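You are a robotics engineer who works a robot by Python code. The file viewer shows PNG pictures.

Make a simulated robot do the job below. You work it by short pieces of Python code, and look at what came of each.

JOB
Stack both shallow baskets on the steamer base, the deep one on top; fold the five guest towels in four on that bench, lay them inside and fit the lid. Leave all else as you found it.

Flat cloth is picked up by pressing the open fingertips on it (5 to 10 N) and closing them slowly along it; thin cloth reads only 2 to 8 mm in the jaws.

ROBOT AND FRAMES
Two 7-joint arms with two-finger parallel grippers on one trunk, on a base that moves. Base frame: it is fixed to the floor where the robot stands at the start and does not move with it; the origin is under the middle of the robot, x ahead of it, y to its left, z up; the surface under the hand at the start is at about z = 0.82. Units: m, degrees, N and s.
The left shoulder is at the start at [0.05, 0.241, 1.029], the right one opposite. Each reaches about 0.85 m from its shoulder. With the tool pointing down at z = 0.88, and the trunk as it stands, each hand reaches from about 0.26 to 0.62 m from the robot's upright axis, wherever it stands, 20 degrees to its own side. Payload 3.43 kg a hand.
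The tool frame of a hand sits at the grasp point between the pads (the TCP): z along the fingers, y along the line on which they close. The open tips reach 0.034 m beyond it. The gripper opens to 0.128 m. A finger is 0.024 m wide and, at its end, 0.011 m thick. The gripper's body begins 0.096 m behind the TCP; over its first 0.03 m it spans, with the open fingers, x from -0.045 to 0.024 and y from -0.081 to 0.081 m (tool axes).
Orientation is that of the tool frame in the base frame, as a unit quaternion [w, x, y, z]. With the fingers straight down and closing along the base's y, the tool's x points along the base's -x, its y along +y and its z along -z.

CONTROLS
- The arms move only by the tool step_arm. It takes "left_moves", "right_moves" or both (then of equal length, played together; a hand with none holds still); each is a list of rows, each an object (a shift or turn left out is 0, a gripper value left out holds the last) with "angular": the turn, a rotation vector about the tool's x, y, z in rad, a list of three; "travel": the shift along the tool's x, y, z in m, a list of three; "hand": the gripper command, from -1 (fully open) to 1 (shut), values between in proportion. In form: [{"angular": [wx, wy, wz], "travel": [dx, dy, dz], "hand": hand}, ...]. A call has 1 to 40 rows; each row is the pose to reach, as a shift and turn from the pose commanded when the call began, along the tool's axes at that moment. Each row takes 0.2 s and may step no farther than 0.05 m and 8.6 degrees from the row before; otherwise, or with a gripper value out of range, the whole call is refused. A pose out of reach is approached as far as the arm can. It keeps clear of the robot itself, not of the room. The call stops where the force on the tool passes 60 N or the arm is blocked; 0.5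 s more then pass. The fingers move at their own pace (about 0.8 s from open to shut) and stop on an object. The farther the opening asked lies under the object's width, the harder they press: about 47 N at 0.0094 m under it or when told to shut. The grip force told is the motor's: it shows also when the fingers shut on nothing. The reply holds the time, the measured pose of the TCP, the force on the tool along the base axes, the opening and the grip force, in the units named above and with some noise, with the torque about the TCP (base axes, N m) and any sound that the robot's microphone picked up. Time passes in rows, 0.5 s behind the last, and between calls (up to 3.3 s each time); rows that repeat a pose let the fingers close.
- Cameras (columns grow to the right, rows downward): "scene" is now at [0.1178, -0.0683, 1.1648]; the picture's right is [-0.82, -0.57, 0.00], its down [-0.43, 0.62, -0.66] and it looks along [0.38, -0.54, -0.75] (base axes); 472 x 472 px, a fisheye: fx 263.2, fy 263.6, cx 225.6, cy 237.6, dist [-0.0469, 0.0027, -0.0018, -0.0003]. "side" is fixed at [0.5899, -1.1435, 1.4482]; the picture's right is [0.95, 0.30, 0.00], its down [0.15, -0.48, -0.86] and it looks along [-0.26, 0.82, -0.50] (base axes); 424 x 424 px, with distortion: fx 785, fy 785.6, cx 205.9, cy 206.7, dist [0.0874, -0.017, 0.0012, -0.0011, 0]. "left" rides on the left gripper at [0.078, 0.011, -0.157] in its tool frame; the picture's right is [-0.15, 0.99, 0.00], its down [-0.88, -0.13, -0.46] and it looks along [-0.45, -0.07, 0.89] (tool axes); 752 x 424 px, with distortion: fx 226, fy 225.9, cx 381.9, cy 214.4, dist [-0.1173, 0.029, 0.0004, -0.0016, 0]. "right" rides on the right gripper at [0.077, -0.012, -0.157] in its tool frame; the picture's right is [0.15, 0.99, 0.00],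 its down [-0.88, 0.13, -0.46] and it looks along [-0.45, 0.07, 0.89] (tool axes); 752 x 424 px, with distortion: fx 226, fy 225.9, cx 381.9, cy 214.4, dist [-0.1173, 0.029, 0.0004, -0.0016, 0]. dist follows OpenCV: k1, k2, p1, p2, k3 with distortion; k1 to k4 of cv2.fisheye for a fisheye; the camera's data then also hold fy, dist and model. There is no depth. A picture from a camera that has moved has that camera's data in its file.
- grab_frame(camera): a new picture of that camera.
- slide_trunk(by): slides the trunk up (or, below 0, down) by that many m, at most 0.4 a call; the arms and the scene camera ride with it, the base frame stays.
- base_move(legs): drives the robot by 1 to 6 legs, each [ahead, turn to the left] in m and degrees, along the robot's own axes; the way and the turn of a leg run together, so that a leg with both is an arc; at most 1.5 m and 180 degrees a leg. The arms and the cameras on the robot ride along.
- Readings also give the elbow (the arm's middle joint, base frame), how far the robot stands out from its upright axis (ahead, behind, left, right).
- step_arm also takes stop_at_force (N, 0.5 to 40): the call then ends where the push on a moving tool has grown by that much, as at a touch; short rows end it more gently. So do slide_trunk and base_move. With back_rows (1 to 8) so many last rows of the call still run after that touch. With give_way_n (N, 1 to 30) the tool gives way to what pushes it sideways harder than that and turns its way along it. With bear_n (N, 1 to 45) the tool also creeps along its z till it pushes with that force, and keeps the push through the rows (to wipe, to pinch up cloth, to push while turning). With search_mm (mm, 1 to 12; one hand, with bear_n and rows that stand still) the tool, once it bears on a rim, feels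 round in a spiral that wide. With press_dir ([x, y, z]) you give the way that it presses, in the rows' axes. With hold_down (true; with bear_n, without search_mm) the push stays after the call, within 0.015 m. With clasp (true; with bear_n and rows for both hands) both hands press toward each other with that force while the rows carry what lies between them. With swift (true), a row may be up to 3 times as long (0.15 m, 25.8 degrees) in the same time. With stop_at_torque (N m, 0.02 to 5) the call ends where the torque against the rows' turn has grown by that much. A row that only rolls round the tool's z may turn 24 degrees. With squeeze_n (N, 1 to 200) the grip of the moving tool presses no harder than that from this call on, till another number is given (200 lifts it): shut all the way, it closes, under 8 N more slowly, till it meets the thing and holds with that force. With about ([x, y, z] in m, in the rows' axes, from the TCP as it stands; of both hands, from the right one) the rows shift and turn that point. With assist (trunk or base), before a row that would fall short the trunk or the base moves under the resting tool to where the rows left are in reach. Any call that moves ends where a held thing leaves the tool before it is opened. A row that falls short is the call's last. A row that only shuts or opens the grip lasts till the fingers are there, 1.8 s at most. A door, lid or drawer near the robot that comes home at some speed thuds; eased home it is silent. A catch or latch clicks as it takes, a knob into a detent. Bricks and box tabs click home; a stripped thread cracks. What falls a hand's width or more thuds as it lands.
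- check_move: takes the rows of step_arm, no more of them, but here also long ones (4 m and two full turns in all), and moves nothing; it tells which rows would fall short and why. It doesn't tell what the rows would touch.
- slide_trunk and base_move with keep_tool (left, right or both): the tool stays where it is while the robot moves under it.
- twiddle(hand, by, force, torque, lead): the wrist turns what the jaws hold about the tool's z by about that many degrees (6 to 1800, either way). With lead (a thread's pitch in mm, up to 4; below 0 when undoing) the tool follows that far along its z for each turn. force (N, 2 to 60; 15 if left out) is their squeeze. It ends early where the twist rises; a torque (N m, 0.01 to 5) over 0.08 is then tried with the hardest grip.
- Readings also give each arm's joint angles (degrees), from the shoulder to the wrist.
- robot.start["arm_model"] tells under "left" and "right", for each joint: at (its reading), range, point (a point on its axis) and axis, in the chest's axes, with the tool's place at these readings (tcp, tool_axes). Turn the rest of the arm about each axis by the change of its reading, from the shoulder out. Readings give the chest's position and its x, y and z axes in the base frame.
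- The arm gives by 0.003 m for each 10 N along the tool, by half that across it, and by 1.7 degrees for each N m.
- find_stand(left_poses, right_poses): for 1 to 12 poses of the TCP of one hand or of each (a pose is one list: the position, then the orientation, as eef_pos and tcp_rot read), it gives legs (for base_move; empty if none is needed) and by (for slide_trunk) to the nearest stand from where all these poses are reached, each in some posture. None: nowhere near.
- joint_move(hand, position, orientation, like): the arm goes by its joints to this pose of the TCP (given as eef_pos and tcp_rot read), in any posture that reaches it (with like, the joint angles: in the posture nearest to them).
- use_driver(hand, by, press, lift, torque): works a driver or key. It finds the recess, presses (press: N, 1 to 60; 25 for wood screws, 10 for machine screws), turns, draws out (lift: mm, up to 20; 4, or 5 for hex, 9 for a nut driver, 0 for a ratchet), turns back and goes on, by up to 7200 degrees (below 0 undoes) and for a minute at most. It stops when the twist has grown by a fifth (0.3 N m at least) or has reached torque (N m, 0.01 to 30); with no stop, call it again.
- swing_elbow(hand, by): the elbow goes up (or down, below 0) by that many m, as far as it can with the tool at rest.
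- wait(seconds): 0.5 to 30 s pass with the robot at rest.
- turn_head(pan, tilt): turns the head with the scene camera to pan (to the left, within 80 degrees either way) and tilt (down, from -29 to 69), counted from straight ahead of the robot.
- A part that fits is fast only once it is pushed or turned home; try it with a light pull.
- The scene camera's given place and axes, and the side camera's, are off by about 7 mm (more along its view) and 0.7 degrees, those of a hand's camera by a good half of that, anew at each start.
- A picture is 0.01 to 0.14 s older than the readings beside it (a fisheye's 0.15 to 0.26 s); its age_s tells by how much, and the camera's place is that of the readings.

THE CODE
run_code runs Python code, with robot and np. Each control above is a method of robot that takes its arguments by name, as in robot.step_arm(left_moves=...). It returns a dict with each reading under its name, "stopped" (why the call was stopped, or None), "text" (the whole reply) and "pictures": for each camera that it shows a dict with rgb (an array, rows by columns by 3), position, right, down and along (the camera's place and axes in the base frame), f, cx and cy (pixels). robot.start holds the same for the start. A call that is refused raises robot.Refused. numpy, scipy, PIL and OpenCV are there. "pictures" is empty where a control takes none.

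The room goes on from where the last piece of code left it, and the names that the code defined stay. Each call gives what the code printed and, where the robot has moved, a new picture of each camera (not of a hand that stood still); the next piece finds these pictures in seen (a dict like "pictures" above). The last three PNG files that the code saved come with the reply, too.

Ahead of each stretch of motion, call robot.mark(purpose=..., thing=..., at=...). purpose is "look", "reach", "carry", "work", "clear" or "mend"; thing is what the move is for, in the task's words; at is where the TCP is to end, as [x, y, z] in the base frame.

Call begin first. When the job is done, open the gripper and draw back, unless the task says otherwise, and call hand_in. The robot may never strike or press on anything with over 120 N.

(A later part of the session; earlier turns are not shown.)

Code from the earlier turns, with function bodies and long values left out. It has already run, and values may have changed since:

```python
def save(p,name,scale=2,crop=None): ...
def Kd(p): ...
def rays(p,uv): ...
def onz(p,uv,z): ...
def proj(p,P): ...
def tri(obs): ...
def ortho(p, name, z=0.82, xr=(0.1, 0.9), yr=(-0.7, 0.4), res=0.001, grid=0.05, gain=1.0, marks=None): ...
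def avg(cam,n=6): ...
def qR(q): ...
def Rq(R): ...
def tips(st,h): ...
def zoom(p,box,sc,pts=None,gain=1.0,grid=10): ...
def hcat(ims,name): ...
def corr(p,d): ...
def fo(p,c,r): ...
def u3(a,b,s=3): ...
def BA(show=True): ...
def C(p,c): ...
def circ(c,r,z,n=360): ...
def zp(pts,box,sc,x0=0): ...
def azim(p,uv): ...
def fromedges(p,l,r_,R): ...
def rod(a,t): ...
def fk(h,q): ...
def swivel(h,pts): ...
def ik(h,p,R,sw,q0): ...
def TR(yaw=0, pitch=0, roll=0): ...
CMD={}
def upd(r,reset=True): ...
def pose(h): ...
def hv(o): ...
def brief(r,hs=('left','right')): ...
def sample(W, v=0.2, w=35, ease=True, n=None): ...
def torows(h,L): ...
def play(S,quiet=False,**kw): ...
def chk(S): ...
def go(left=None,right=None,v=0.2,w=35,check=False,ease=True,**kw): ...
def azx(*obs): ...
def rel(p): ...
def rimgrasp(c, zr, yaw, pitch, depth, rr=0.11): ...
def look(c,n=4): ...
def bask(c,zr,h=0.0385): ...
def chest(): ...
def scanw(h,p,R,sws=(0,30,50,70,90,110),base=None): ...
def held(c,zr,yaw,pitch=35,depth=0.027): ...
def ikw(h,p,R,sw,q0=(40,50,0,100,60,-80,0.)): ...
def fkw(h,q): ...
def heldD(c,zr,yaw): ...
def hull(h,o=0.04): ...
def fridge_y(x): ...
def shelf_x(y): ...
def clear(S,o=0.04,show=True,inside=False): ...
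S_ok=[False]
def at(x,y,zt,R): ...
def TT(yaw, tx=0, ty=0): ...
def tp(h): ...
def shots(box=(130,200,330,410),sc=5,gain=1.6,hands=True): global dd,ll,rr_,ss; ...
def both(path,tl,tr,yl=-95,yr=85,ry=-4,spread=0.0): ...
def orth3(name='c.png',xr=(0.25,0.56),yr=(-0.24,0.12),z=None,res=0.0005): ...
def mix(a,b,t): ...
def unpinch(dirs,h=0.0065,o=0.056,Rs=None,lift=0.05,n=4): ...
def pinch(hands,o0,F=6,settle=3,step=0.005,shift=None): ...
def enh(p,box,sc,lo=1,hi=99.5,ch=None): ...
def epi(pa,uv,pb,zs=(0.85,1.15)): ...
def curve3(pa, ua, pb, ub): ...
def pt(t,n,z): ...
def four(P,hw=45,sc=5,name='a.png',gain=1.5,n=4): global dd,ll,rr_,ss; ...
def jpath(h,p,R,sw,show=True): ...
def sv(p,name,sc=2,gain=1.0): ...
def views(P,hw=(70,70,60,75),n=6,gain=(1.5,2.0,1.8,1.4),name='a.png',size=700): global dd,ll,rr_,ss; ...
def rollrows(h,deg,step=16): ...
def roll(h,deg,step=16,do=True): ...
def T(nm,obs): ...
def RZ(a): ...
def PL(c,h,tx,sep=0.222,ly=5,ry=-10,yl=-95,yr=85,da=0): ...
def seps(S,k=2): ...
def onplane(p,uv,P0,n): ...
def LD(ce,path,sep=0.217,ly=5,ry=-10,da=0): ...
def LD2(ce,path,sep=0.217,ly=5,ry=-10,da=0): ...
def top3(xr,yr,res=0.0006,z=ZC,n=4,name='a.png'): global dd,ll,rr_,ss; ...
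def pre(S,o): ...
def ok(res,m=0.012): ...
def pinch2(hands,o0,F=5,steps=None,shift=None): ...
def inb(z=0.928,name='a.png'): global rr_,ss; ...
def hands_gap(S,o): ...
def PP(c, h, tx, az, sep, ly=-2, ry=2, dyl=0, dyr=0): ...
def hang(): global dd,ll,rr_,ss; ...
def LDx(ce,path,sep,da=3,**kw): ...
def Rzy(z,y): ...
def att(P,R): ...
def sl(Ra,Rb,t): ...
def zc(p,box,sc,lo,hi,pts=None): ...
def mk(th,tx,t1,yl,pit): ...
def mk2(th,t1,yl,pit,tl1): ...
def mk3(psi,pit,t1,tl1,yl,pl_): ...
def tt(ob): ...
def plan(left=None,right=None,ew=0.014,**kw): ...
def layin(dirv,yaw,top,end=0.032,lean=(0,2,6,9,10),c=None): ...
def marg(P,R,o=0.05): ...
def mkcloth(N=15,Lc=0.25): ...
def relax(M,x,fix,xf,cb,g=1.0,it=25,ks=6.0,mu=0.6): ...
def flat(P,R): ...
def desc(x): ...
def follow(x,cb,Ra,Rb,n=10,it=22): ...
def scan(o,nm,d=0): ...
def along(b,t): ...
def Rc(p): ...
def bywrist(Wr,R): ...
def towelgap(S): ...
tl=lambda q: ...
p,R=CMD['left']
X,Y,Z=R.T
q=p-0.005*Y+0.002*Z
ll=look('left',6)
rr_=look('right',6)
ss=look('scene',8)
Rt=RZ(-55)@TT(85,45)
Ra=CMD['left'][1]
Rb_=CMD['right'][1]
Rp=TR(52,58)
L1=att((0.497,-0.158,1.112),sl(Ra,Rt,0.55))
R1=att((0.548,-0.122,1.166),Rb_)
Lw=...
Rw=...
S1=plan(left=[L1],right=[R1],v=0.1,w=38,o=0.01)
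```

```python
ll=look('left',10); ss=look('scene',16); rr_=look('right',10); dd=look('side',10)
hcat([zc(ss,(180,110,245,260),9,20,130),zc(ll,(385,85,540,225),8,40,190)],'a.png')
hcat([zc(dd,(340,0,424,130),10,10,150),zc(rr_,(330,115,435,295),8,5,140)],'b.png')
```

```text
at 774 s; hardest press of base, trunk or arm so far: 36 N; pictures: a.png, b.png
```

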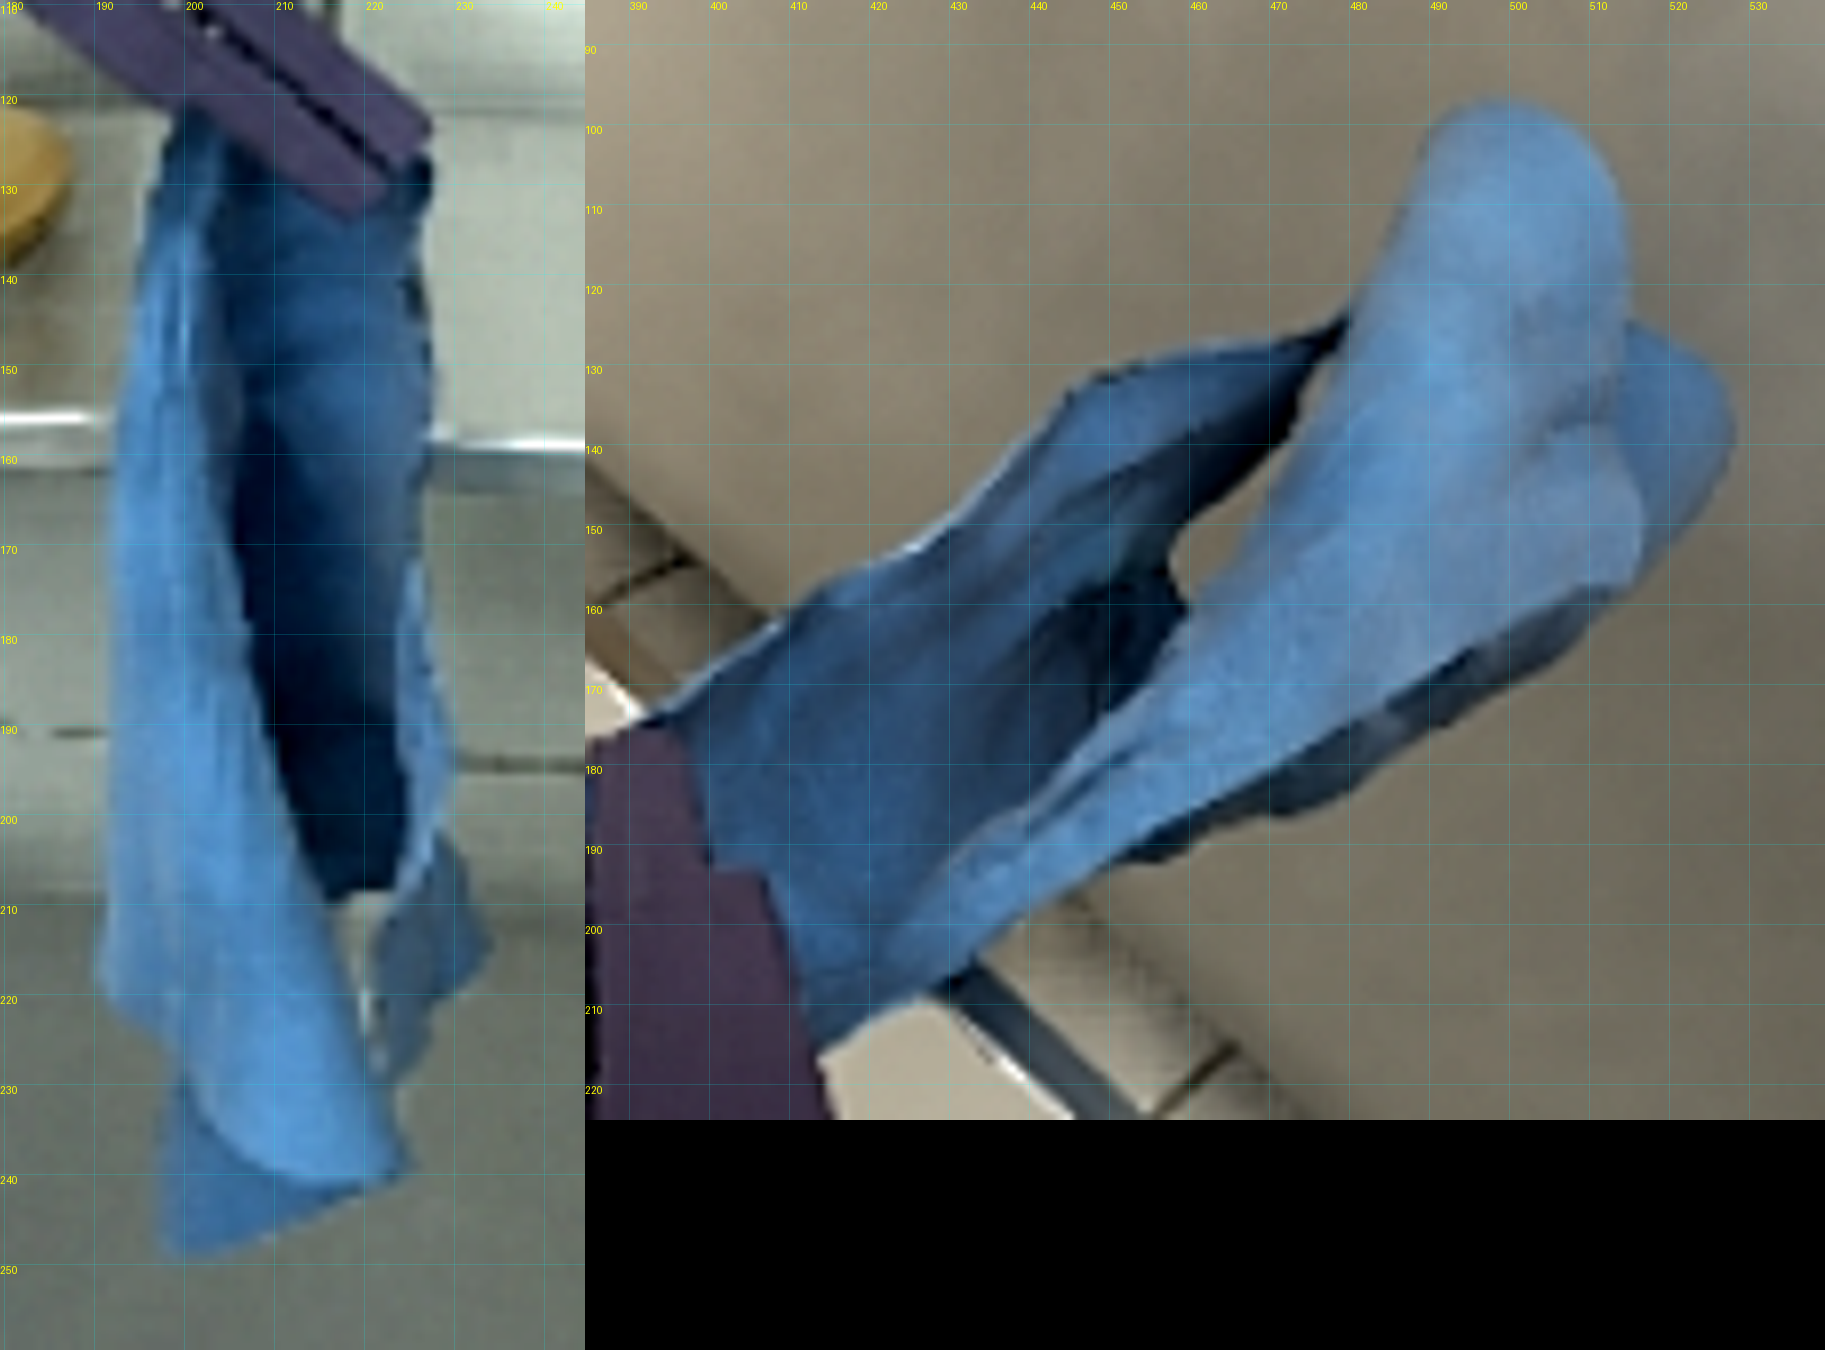

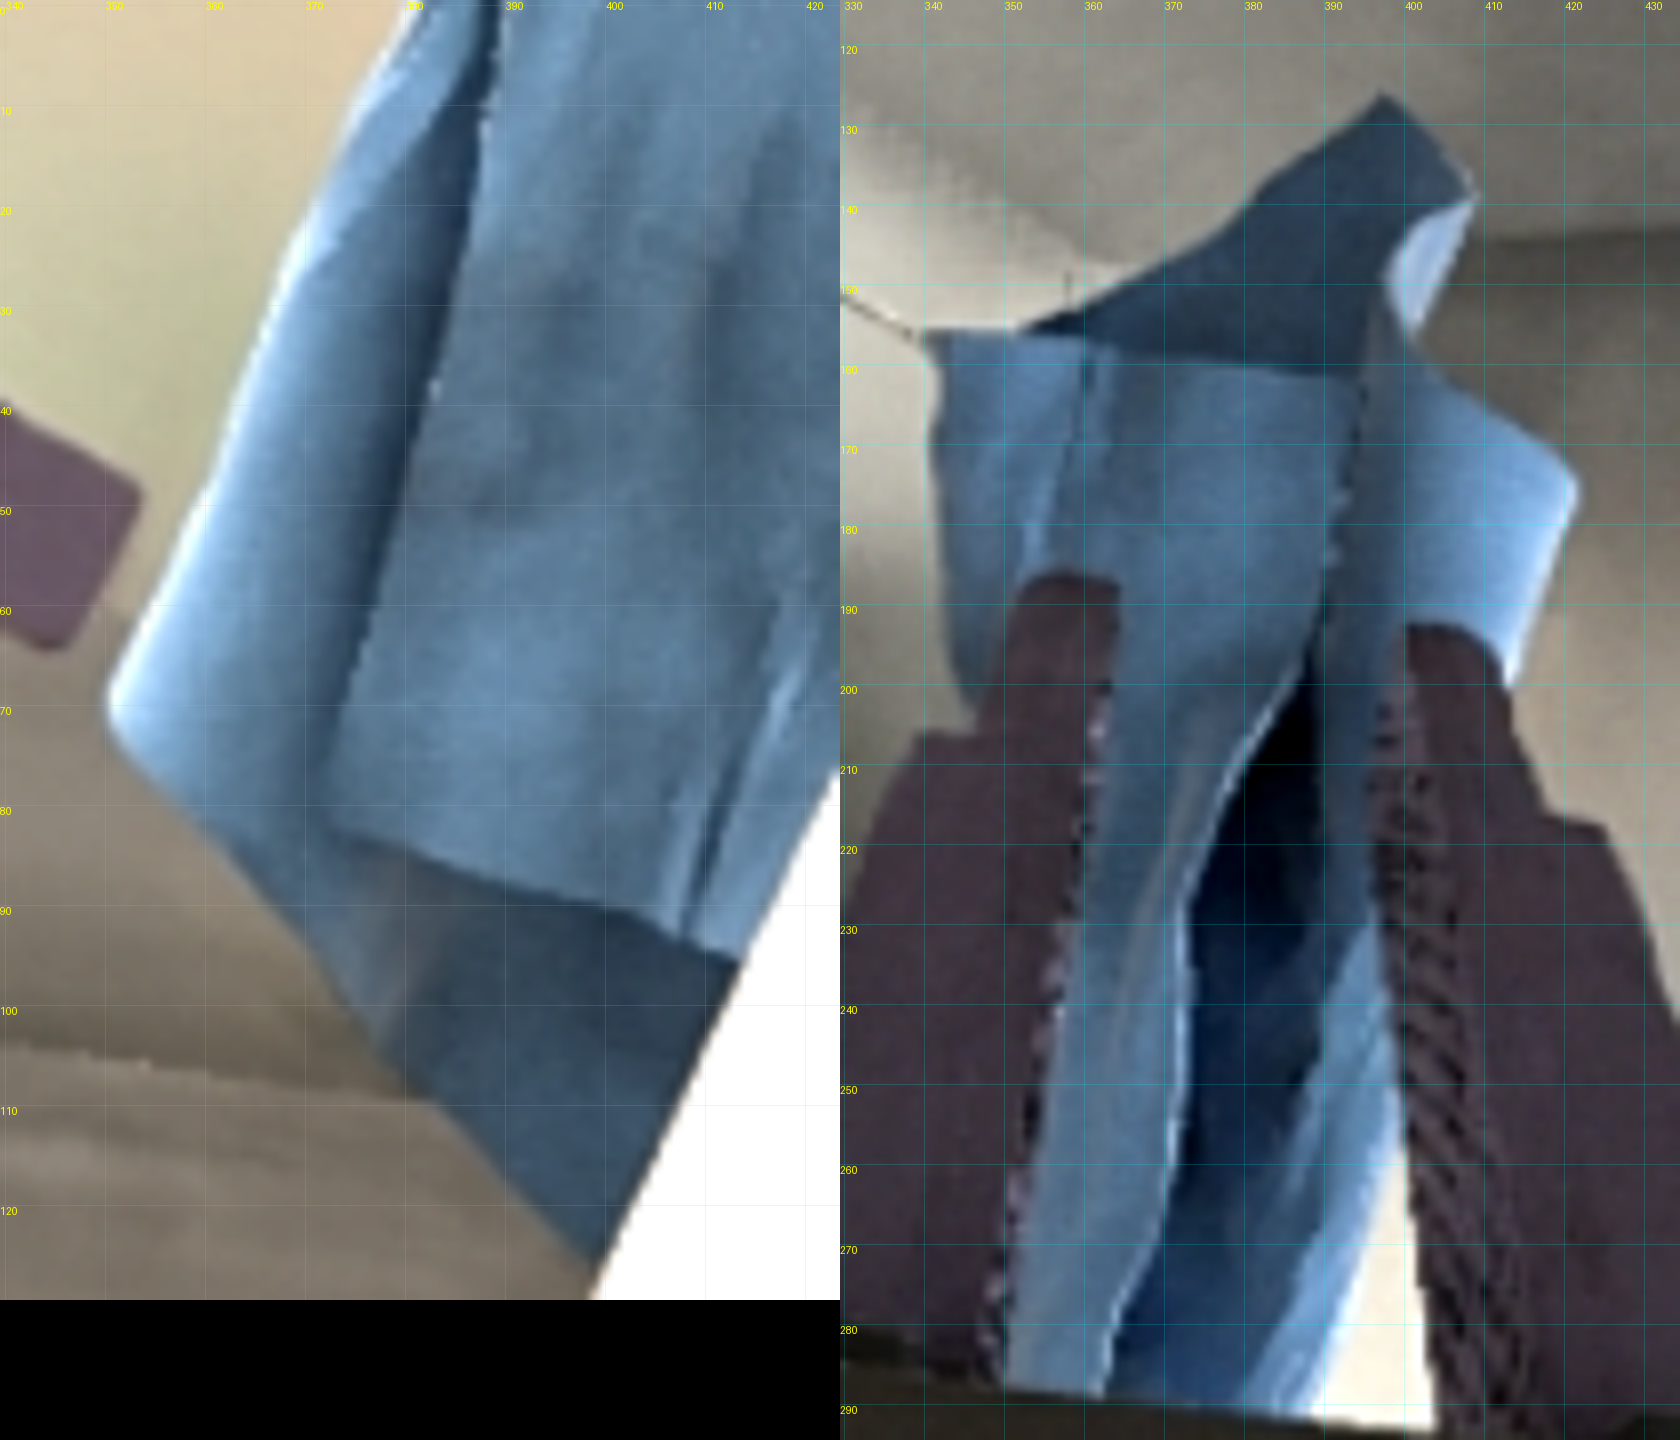

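```python
cD=T('D',[(dd,(372,82)),(rr_,(395.5,162)),(ss,(221.5,229))])
T('D2',[(dd,(408,93)),(rr_,(360,158))]); T('Dfold',[(rr_,(340,156)),(ss,(234,214))])
T('left end',[(ss,(191,218.5)),(ll,(515,157))])
T('left end rr',[(ss,(191,218.5)),(rr_,(421,175))])
T('front fold',[(ss,(216,241)),(ll,(500,97.5)),(dd,(350.5,71)),(rr_,(421,175))])
T('p2',[(ss,(200,232)),(ll,(514,124))])
T('low fold',[(ss,(198,249)),(ll,(528,138))])
T('low fold rr',[(ss,(198,249)),(rr_,(408.5,138))])
T('diag',[(rr_,(397.5,126)),(ss,(203,248))])
print(curve3(ll,[(513,158),(500,163),(480,174),(460,185),(440,197),(413,215)],ss,[(191,218.5),(191.5,190),(192.5,165),(195,140),(199,122)]))
```

```text
D [ 0.4991 -0.0413  1.027 ] [0.0031 0.004  0.0067] | ll [489.4 118. ] rr [393.1 163.8] ss [221.5 232.3] dd [373.3  80.1]
D2 [ 0.5503 -0.0521  1.0178] [0.0007 0.0007] | ll [469.6 141.5] rr [359.9 157.5] ss [228.2 220.3] dd [408.1  92.5]
Dfold [ 0.5779 -0.0641  1.0165] [0.0013 0.0013] | ll [456.8 150.7] rr [340.6 155.4] ss [234.2 213.5] dd [427.5  98.5]
left end [0.5169 0.022  1.046 ] [0.0009 0.0009] | ll [515.7 157.1] rr [401.9 188.7] ss [191.4 218.3] dd [392.   54.2]
left end rr [0.4978 0.022  1.0377] [0.0181 0.0181] | ll [526.3 144. ] rr [413.2 183.6] ss [190.2 227.4] dd [378.5  58.4]
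front fold [ 0.4627 -0.0359  1.039 ] [0.0028 0.0046 0.0038 0.0048] | ll [503.8  96.9] rr [418.3 172.4] ss [217.2 240.1] dd [349.4  68.6]
p2 [ 0.4823 -0.003   1.0419] [0.0027 0.0027] | ll [516.2 124.2] rr [415.1 181.8] ss [201.3 231.4] dd [366.1  60.3]
low fold [0.518  0.0141 0.9571] [0.0004 0.0004] | ll [528.2 138. ] rr [405.6 135.3] ss [198.1 249. ] dd [385.4 111.3]
low fold rr [0.5115 0.0131 0.9632] [0.0002 0.0002] | ll [529.2 135.2] rr [408.4 138.1] ss [198.  249.1] dd [381.5 107.4]
diag [0.5322 0.0056 0.9439] [0.002 0.002] | ll [520.8 140.2] rr [396.6 126.9] ss [202.9 248.9] dd [393.2 122.3]
[[ 0.5135  0.0209  1.0607  0.    ]
 [ 0.5068  0.0156  1.1061  0.0001]
 [ 0.5046  0.0106  1.1548  0.0001]
 [ 0.505   0.0063  1.19    0.    ]
 [ 0.5077  0.0027  1.2176  0.    ]
 [ 0.5188 -0.0026  1.2441  0.0001]]
at 774 s; hardest press of base, trunk or arm so far: 36 N; pictures: none, as the robot has not moved
```

```python
def leanto(yaw,az,ang): return TT(yaw,ang*np.cos(np.radians(az)),ang*np.sin(np.radians(az)))
Lw=[att((0.455,-0.02,1.222),leanto(-10,-98,33)),att((0.405,0.02,1.198),leanto(-50,-150,17)),att((0.41,0.055,1.19),TT(-90,-2,10))]
Rp=TR(78,58)
Rw=[att((0.458,-0.135,1.085),TR(60,58))+(0.03,),att((0.462,-0.125,1.07),TR(70,58))+(0.03,),att((0.462,-0.095,1.05),Rp)+(0.03,)]
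print([(w[0]-0.236*w[1][:,2]).round(3) for w in Lw])
S=plan(left=Lw,right=Rw,v=0.14,w=35,o=0.03)
```

```text
[array([0.475, 0.126, 1.448]), array([0.473, 0.059, 1.456]), array([0.419, 0.008, 1.456])]
clear: {'l.elbowworst': '0.045@1', 'r.stack': '0.057@20'} hands 0.151@1
check: 20 rows; every row is in reach
at 774 s; hardest press of base, trunk or arm so far: 36 N; pictures: scene, side
```

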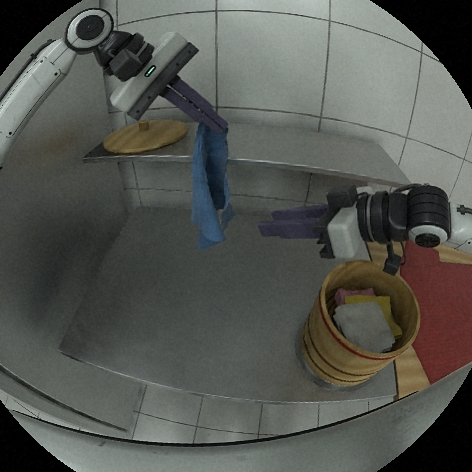

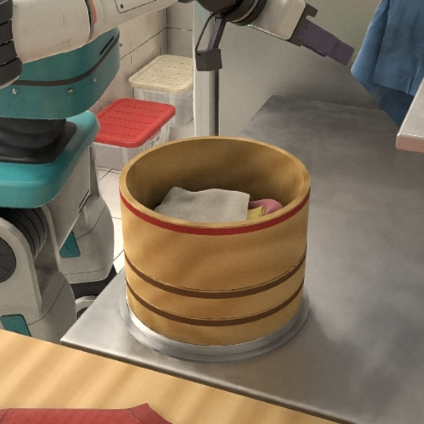

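```python
import inspect
print(S_ok, Lw, Rw)
print(tp('left'), tp('right'))
```

```text
[np.True_] [(array([ 0.45757717, -0.00166249,  1.2505148 ]), array([[-0.98559134,  0.15120914, -0.0757991 ],
       [ 0.16807266,  0.82514569, -0.53933865],
       [-0.01900763, -0.54430726, -0.83867057]])), (array([0.41360885, 0.02497032, 1.23051436]), array([[-0.63621656,  0.72877814, -0.25320132],
       [ 0.76983824,  0.6212719 , -0.14618585],
       [ 0.05076981, -0.28792992, -0.95630476]])), (array([0.41118057, 0.04909716, 1.22346286]), array([[ 0.00303814,  0.99939237, -0.03472257],
       [ 0.9848093 ,  0.00303814,  0.17361284],
       [ 0.17361284, -0.03472257, -0.98420167]]))] [(array([ 0.44358318, -0.15997066,  1.10301725]), array([[-0.26495963, -0.8660254 ,  0.42402405],
       [-0.45892354,  0.5       ,  0.73443119],
       [-0.8480481 ,  0.        , -0.52991926]]), 0.03), (array([ 0.45213832, -0.15209475,  1.08801725]), array([[-0.18124306, -0.93969262,  0.29004953],
       [-0.49796122,  0.34202014,  0.79690454],
       [-0.8480481 ,  0.        , -0.52991926]]), 0.03), (array([ 0.45600515, -0.12320355,  1.06801725]), array([[-0.11017641, -0.9781476 ,  0.17631911],
       [-0.51833926,  0.20791169,  0.82951621],
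       [-0.8480481 ,  0.        , -0.52991926]]), 0.03)]
[ 0.51973122 -0.03861956  1.24178594] [ 0.45271203 -0.12385493  1.09467255]
at 774 s; hardest press of base, trunk or arm so far: 36 N; pictures: none, as the robot has not moved
```

```python
robot.mark(purpose='mend', thing='blue guest towel: second corner, to refold it', at=[0.456,-0.123,1.068])
r=play(S)
views(np.array([0.46,0.03,1.0]))
```

```text
t 778.5 stopped: None chest [-0.0447, -0.0897, 1.2274] [-0.0446, -0.0906, 9.0]
  left [0.4112, 0.0504, 1.2247] F [-0.2, -1.4, 1.3] T [0.27, -0.01, 0.07] open 0.0018 46.9 q [126.0, 9.3, -102.5, 68.7, 120.2, -106.2, -41.6] E [0.214, 0.224, 1.406]
  right [0.4537, -0.1226, 1.0676] F [2.0, -1.5, -0.5] T [0.5, -0.31, 0.33] open 0.0299 0.0 q [87.6, 63.1, -93.6, 112.5, 118.7, -32.7, -38.6] E [0.237, -0.562, 1.219]
  > left joints allow a turn about the tool's z of: [130.0, -230.0]
  > right joints allow a turn about the tool's z of: [240.0, -140.0]
  > hardest press of base, trunk or arm so far: 36 N
  > stops so far: 2
at 780 s; hardest press of base, trunk or arm so far: 36 N; pictures: scene, right, left, side, a.png
```

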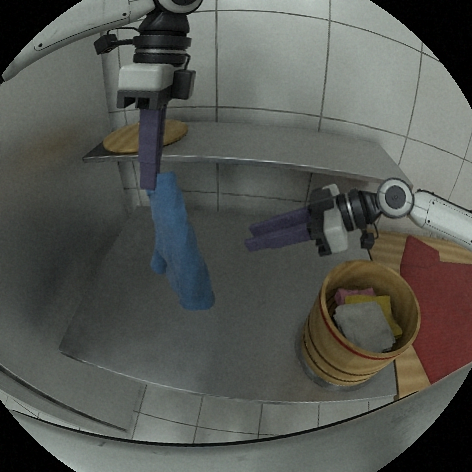

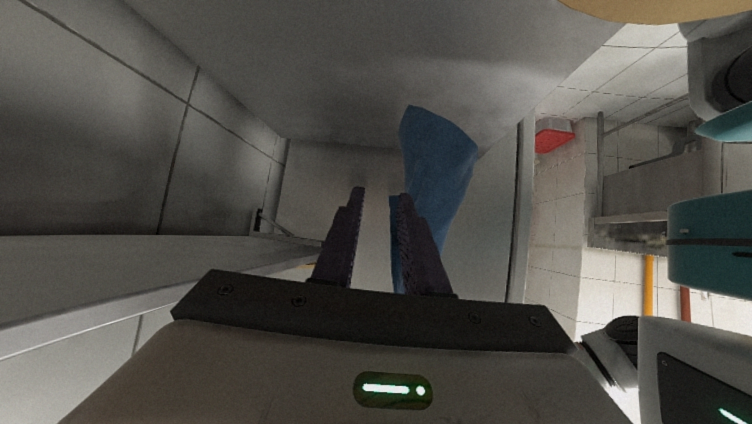

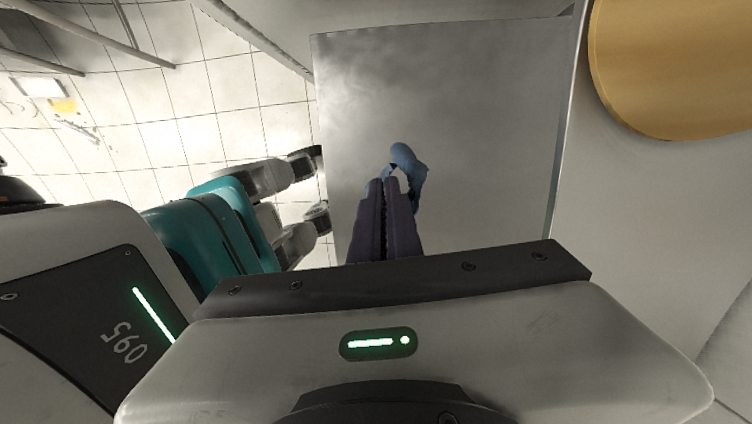

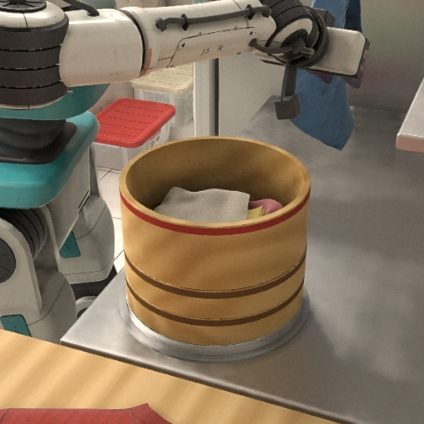

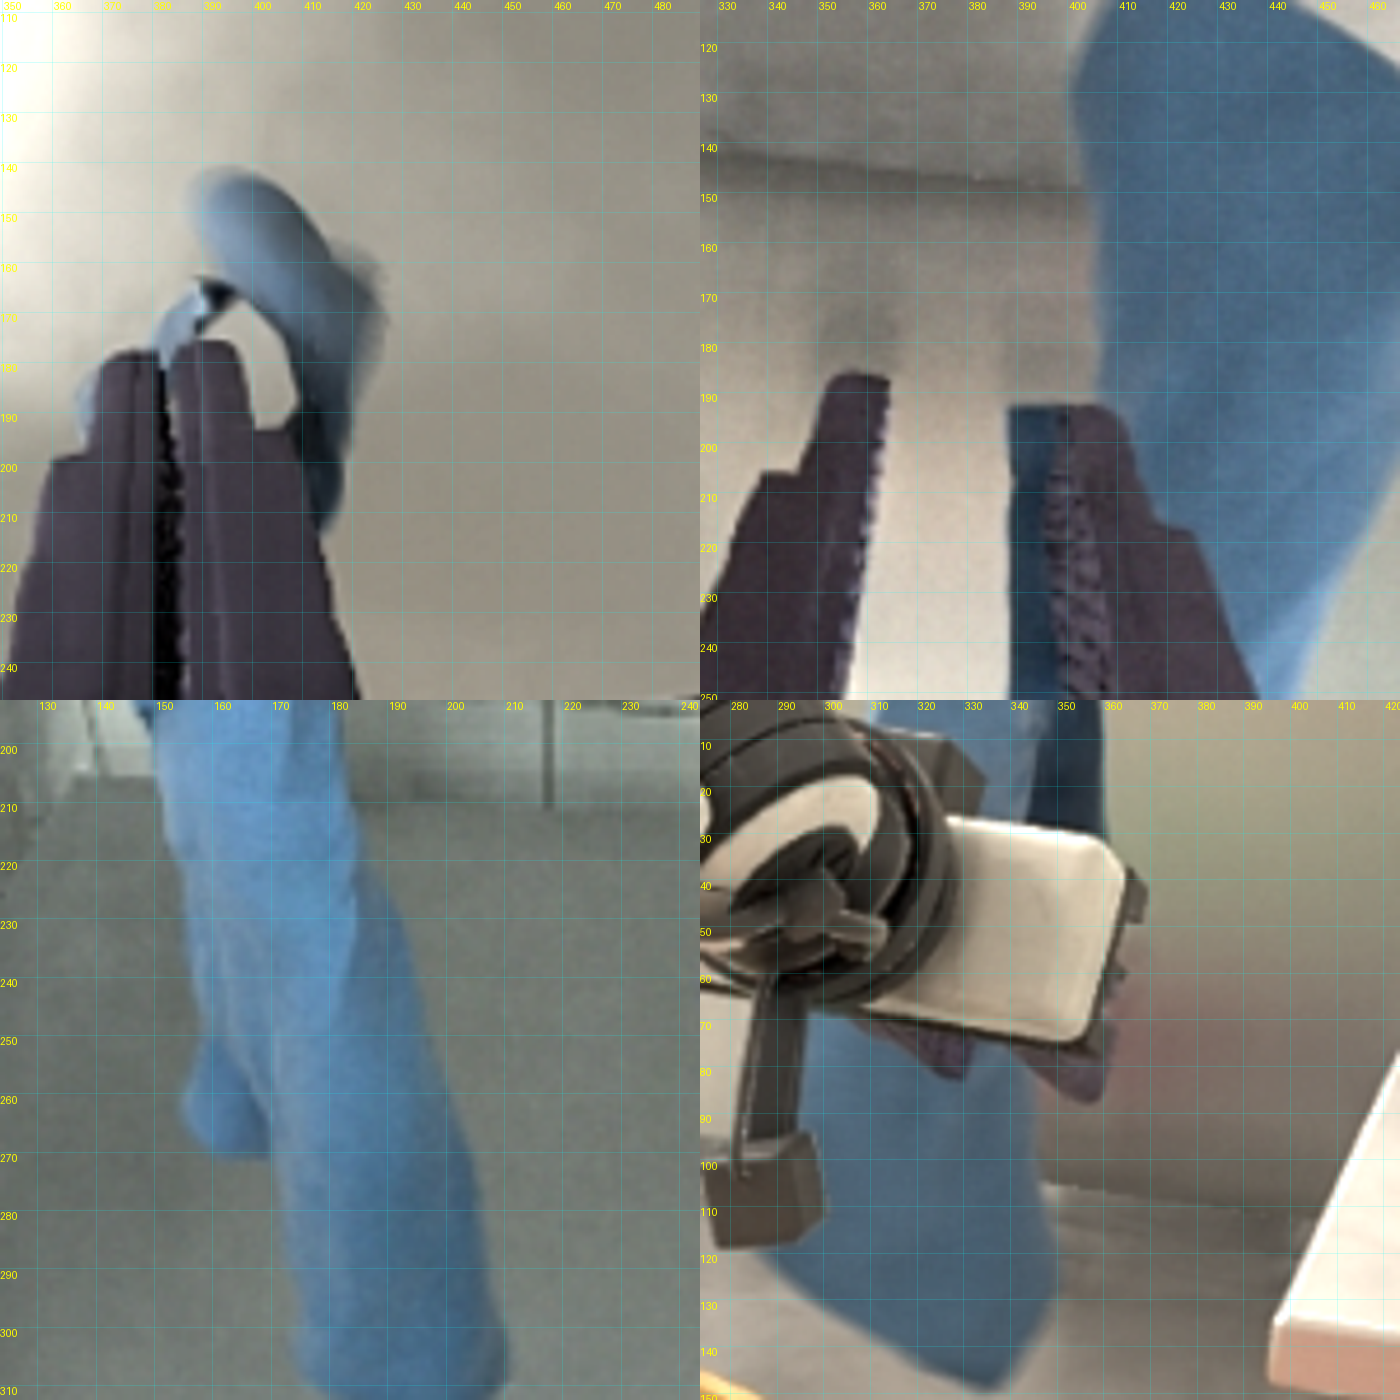

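```python
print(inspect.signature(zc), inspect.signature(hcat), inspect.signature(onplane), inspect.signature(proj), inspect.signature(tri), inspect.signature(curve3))
hcat([zc(rr_,(350,90,500,310),4,10,170), zc(ss,(120,160,230,320),5,20,190), zc(dd,(270,0,380,160),5,20,200)],'a.png')
hcat([zc(ll,(350,130,450,240),8,10,200)],'b.png')
```

```text
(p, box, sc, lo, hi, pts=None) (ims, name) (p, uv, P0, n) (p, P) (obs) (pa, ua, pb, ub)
at 780 s; hardest press of base, trunk or arm so far: 36 N; pictures: a.png, b.png
```

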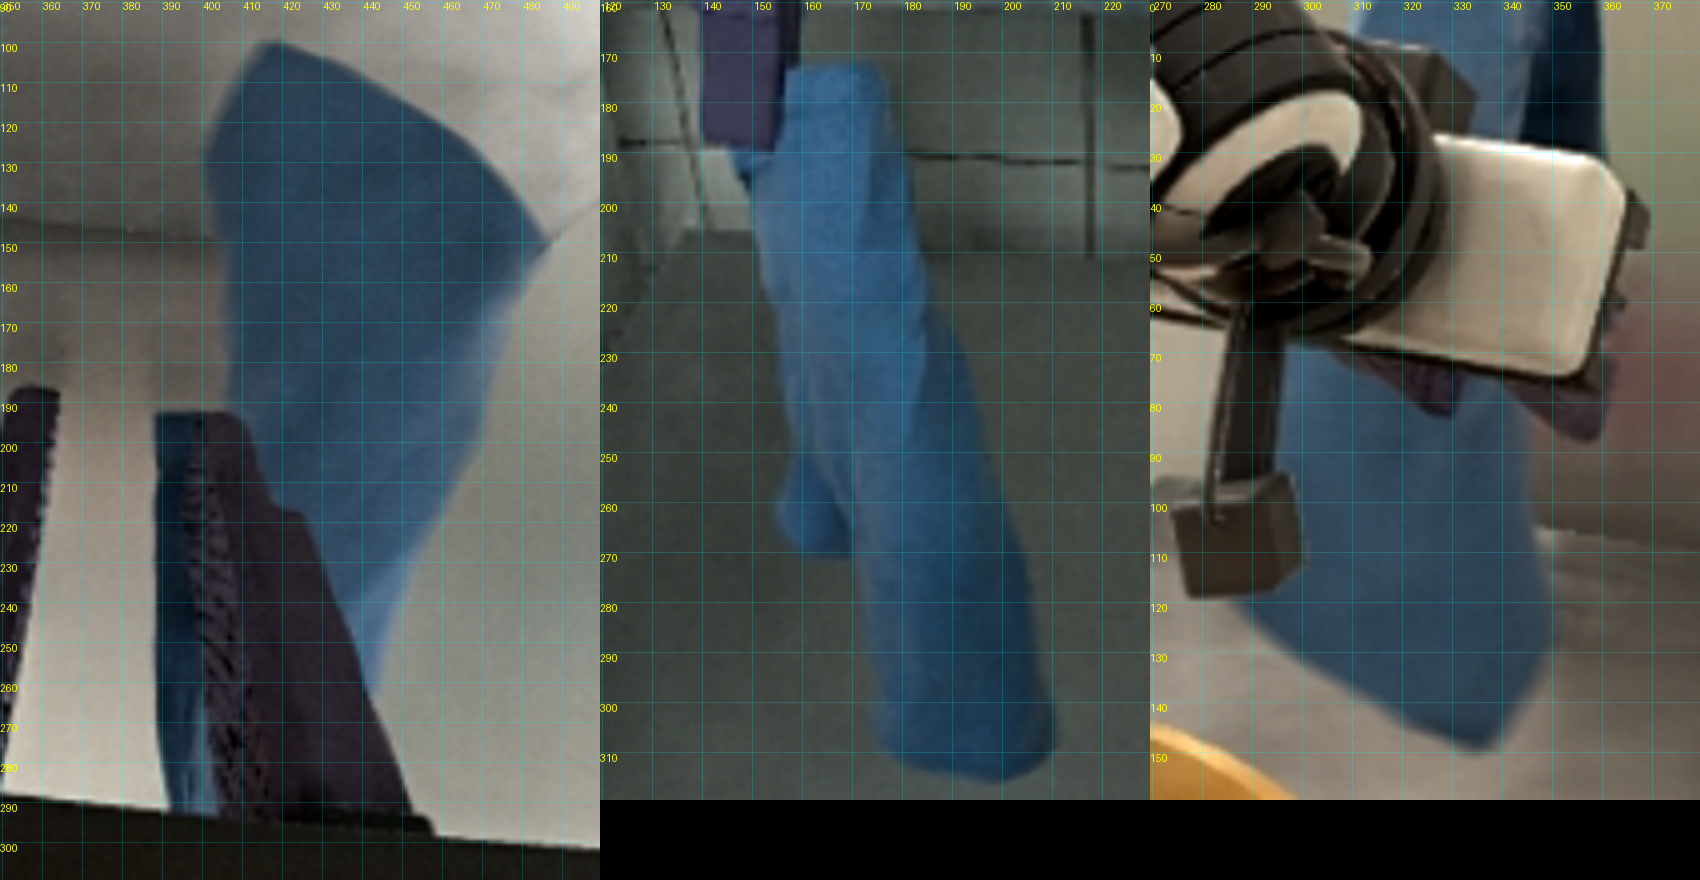

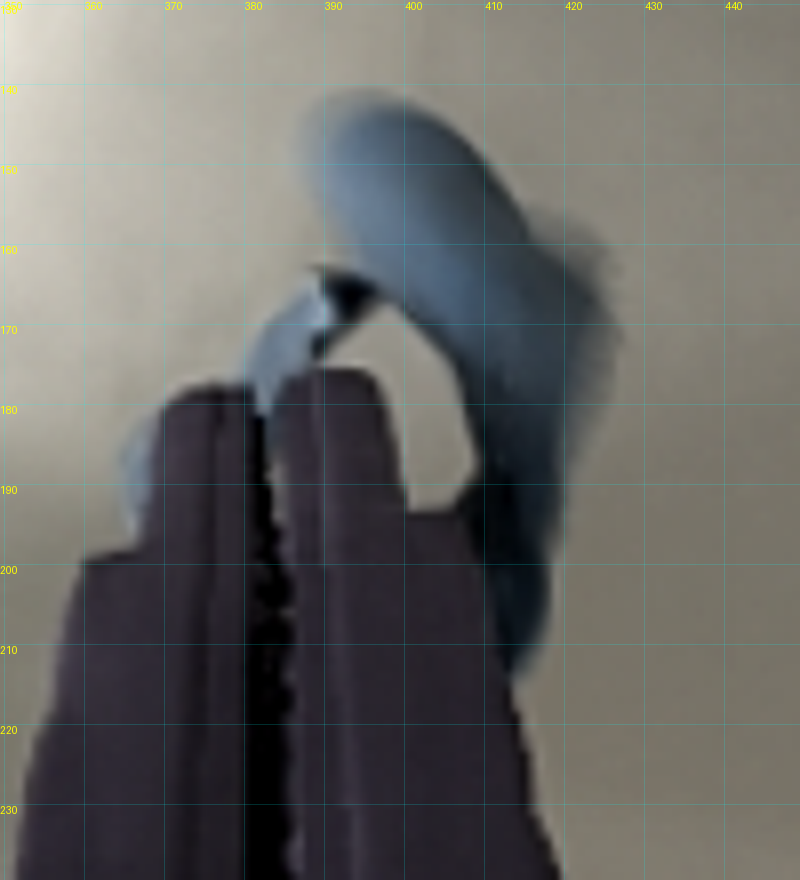

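```python
T('B r-l',[(rr_,(388,193)),(ll,(414,215))])
T('B r-l2',[(rr_,(388,193)),(ll,(425,160))])
T('B r-s',[(rr_,(388,193)),(ss,(168,271))])
T('B r-s2',[(rr_,(388,193)),(ss,(155,265))])
T('C low',[(rr_,(416,100)),(dd,(335,150)),(ss,(200,315))])
T('D',[(rr_,(487,150)),(dd,(287,120)),(ss,(176,309))])
for z in (1.15,1.1,1.05,1.0,0.95,0.9):
    P=np.array([0.42,0.055,z]); print(z, proj(ll,P).round(0), proj(ss,P).round(0), proj(rr_,P).round(0), proj(dd,P).round(0))
# the ray of the right camera's corner
for y in (-0.02,0.0,0.02,0.04,0.06,0.08,0.10):
    P=onplane(rr_,(388,193),np.array([0,y,0]),np.array([0,1,0.])); print(P.round(3), 'L',proj(ll,P).round(0),'S', proj(ss,P).round(0),'D',proj(dd,P).round(0))
```

```text
B r-l [ 0.4528 -0.0277  1.0274] [0.0111 0.0111] | ll [420.6 215.2] rr [397.2 193.5] ss [212.5 247.6] dd [342.8  73.5]
B r-l2 [0.4727 0.061  1.0106] [0.0029 0.0029] | ll [426.7 160. ] rr [389.8 193. ] ss [170.7 244.4] dd [363.3  65.2]
B r-s [0.4543 0.0644 0.9919] [0.0284 0.0284] | ll [414.6 158.5] rr [402.6 183.4] ss [168.5 257.2] dd [350.9  74.5]
B r-s2 [0.4631 0.0961 0.9889] [0.0228 0.0228] | ll [417.6 139.1] rr [398.6 185.7] ss [155.4 254.2] dd [359.   69.9]
C low [0.4329 0.0133 0.8672] [0.0147 0.0175 0.0319] | ll [403.4 178. ] rr [425.2  95.7] ss [196.5 301.8] dd [326.3 156.4]
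D [0.3538 0.0314 0.9316] [0.0199 0.017  0.0154] | ll [365.1 179. ] rr [473.8 145.9] ss [179.6 316. ] dd [283.1 110.4]
1.15 [[395. 182.]] [[155. 203.]] [[412. 286.]] [[337. -26.]]
1.1 [[395. 175.]] [[160. 228.]] [[416. 254.]] [[334.   7.]]
1.05 [[395. 170.]] [[165. 249.]] [[420. 221.]] [[331.  39.]]
1.0 [[396. 167.]] [[169. 267.]] [[424. 189.]] [[329.  70.]]
0.95 [[396. 164.]] [[173. 283.]] [[427. 159.]] [[327.  99.]]
0.9 [[396. 162.]] [[176. 297.]] [[430. 130.]] [[324. 127.]]
[[ 0.465 -0.02   1.027]] L [[427. 210.]] S [[209. 243.]] D [[352.  73.]]
[[0.468 0.    1.023]] L [[428. 198.]] S [[199. 243.]] D [[355.  71.]]
[[0.47  0.02  1.019]] L [[428. 185.]] S [[190. 243.]] D [[359.  69.]]
[[0.473 0.04  1.015]] L [[428. 173.]] S [[180. 243.]] D [[362.  67.]]
[[0.475 0.06  1.011]] L [[428. 160.]] S [[171. 243.]] D [[365.  65.]]
[[0.478 0.08  1.007]] L [[429. 148.]] S [[163. 243.]] D [[368.  63.]]
[[0.481 0.1   1.003]] L [[429. 135.]] S [[154. 243.]] D [[371.  62.]]
at 780 s; hardest press of base, trunk or arm so far: 36 N; pictures: none, as the robot has not moved
```

```python
views(np.array([0.46,0.04,1.01]))
hcat([zc(rr_,(350,90,500,310),4,10,170), zc(ss,(120,160,230,320),5,20,190), zc(dd,(270,0,380,160),5,20,200)],'b.png')
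```

```text
at 782 s; hardest press of base, trunk or arm so far: 36 N; pictures: a.png, b.png
```

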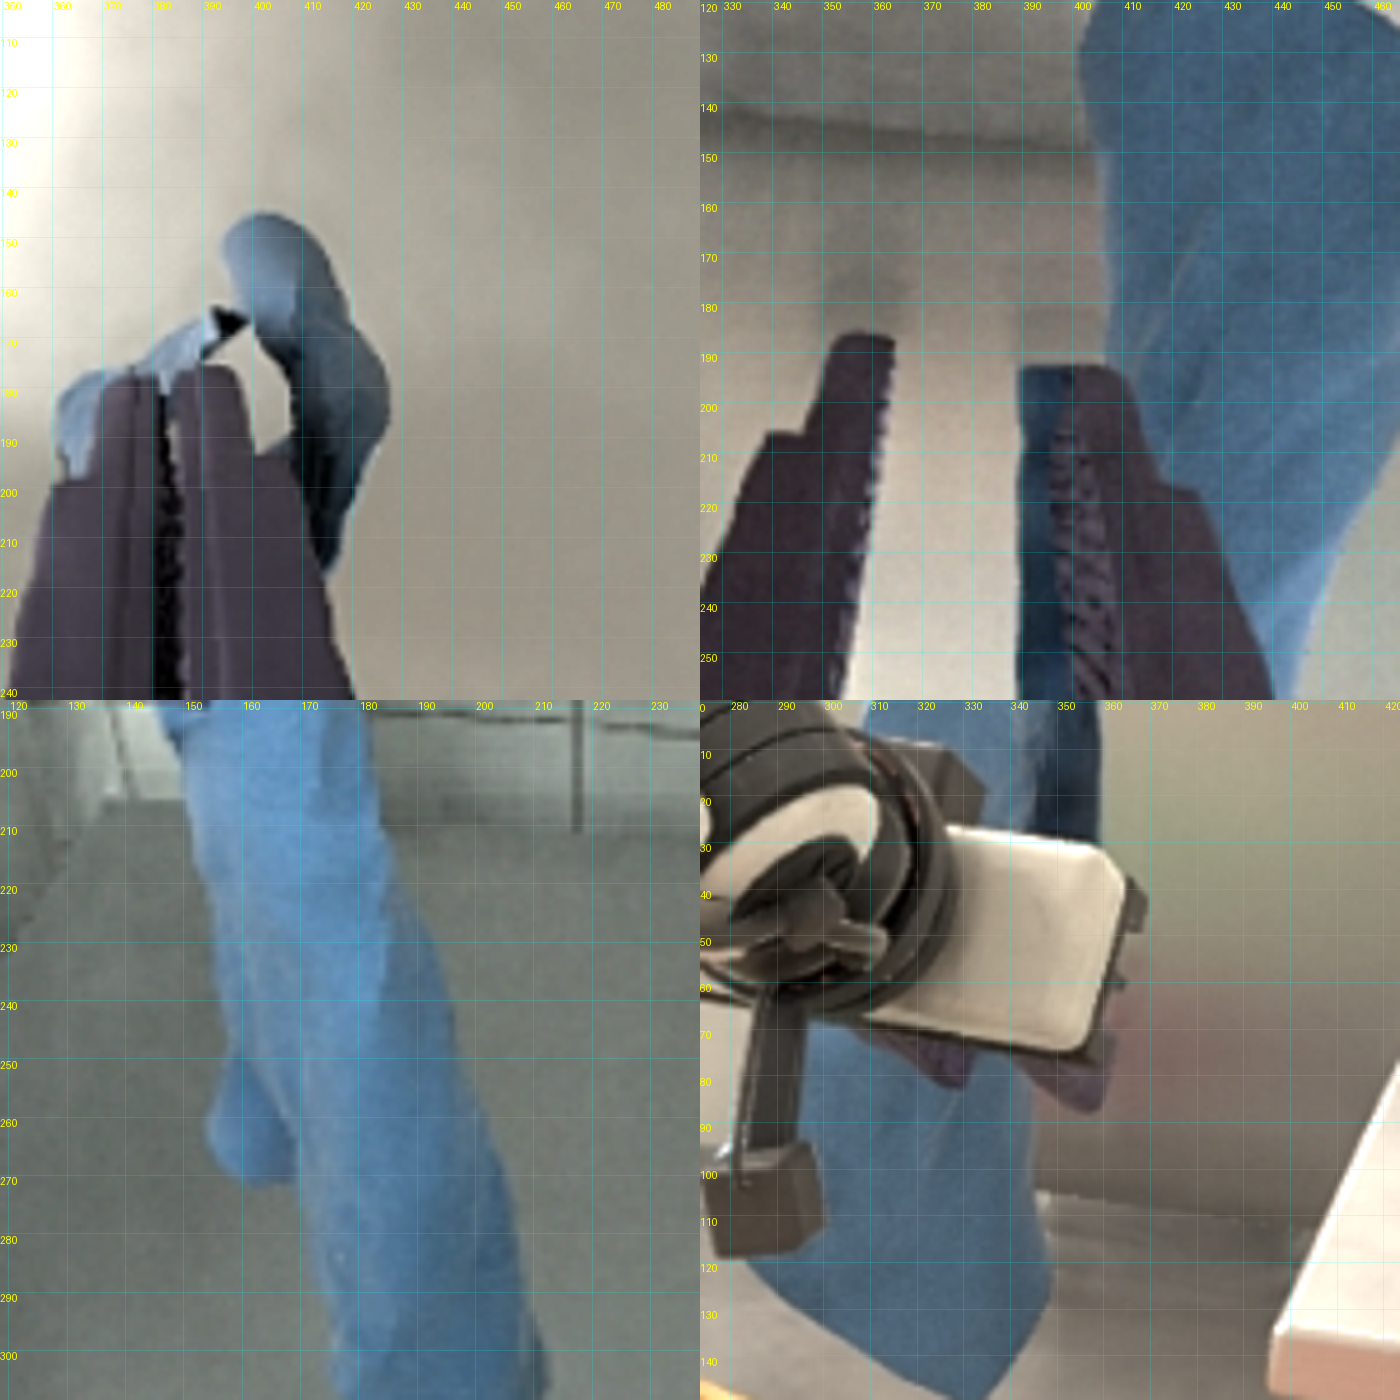

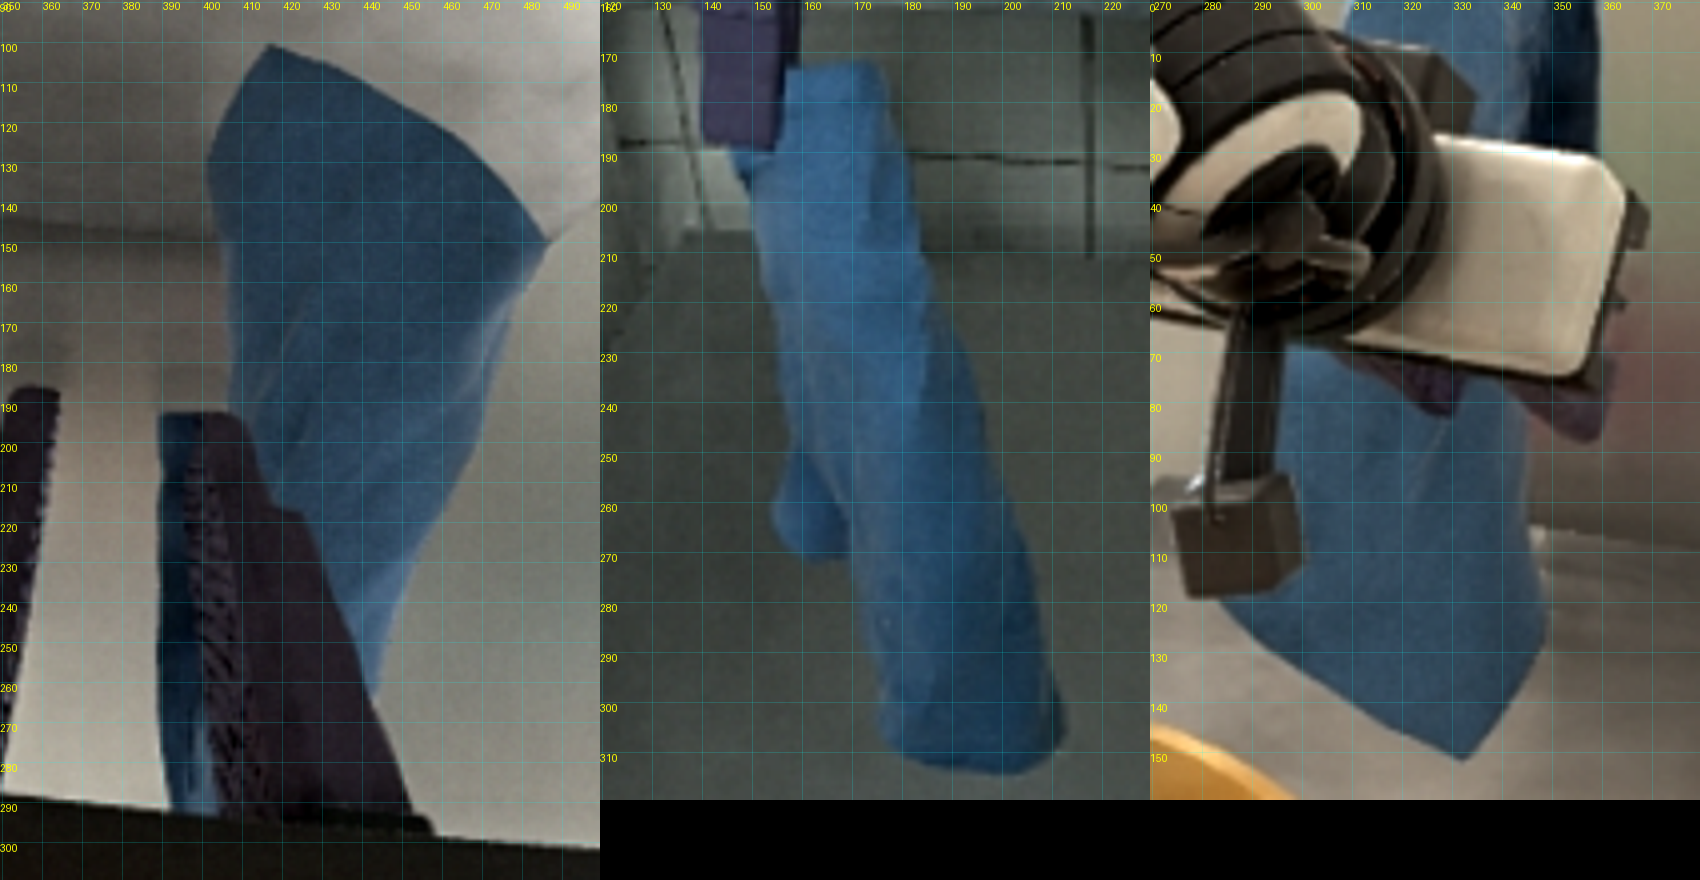

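```python
T('B',[(rr_,(388.7,192.7)),(ll,(427.5,180))])
print('hem by right+left')
print(curve3(rr_,[(388.7,193),(388.7,210),(388.7,230),(388.7,250),(389,270),(391,290)],ll,[(427.5,180),(426.5,186),(422,192),(419.5,200),(417.5,210),(415,217)]))
print('hem by right+side')
print(curve3(rr_,[(388.7,230),(388.7,250),(389,270),(391,290)],dd,[(358.5,40),(358.5,28),(359,15),(359,0)]))
for z in (1.017,1.0,0.99,0.98):
    print(z,[onz(ll,uv,z).round(3) for uv in [(427.5,180),(424,171),(419,166),(415,155),(405,145),(394,152)]])
T('lobe',[(ss,(153,262)),(ll,(403,145))])
T('lobe2',[(ss,(162,272)),(ll,(394,152))])
T('bodyedge',[(rr_,(406,190)),(dd,(343,80))])
T('C',[(rr_,(416,100.5)),(dd,(332,151.5)),(ss,(200,314))])
hcat([zc(ll,(350,130,450,240),8,10,200)],'b.png')
```

```text
B [0.4704 0.0289 1.0165] [0. 0.] | ll [427.5 180. ] rr [388.7 192.7] ss [185.5 243.9] dd [359.4  68.4]
hem by right+left
[[0.4704 0.029  1.0169 0.    ]
 [0.4675 0.0334 1.0413 0.0001]
 [0.4642 0.0386 1.0702 0.0002]
 [0.4608 0.0439 1.0996 0.0002]
 [0.4571 0.0493 1.1296 0.0001]
 [0.45   0.0459 1.158  0.    ]]
hem by right+side
[[ 0.4636  0.0315  1.0705  0.    ]
 [ 0.4605  0.0388  1.0994  0.    ]
 [ 0.4577  0.0217  1.1244  0.0031]
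 [ 0.4556 -0.0226  1.1389  0.0104]]
1.017 [array([[0.47 , 0.029, 1.017]]), array([[0.466, 0.045, 1.017]]), array([[0.458, 0.054, 1.017]]), array([[0.454, 0.072, 1.017]]), array([[0.44 , 0.09 , 1.017]]), array([[0.421, 0.081, 1.017]])]
1.0 [array([[0.472, 0.026, 1.   ]]), array([[0.468, 0.042, 1.   ]]), array([[0.46 , 0.052, 1.   ]]), array([[0.455, 0.071, 1.   ]]), array([[0.44 , 0.089, 1.   ]]), array([[0.42, 0.08, 1.  ]])]
0.99 [array([[0.474, 0.024, 0.99 ]]), array([[0.469, 0.041, 0.99 ]]), array([[0.461, 0.051, 0.99 ]]), array([[0.456, 0.07 , 0.99 ]]), array([[0.441, 0.089, 0.99 ]]), array([[0.42, 0.08, 0.99]])]
0.98 [array([[0.475, 0.022, 0.98 ]]), array([[0.47 , 0.039, 0.98 ]]), array([[0.462, 0.049, 0.98 ]]), array([[0.457, 0.07 , 0.98 ]]), array([[0.441, 0.089, 0.98 ]]), array([[0.42, 0.08, 0.98]])]
lobe [0.4362 0.0913 0.995 ] [0.0017 0.0017] | ll [402.4 144.2] rr [413.5 190.1] ss [153.8 261.8] dd [342.3  65.8]
lobe2 [0.4217 0.0765 0.9802] [0.0035 0.0035] | ll [395.  153.7] rr [423.2 180.4] ss [160.4 272.5] dd [331.2  76.8]
bodyedge [ 0.4478 -0.007   1.0136] [0.0055 0.0055] | ll [415.8 201.9] rr [403.4 186.7] ss [201.9 254. ] dd [340.8  77.1]
C [0.432  0.0123 0.8674] [0.016  0.0131 0.0287] | ll [403.  178.6] rr [425.9  95.5] ss [196.9 302.1] dd [325.6 156.5]
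at 782 s; hardest press of base, trunk or arm so far: 36 N; pictures: b.png
```

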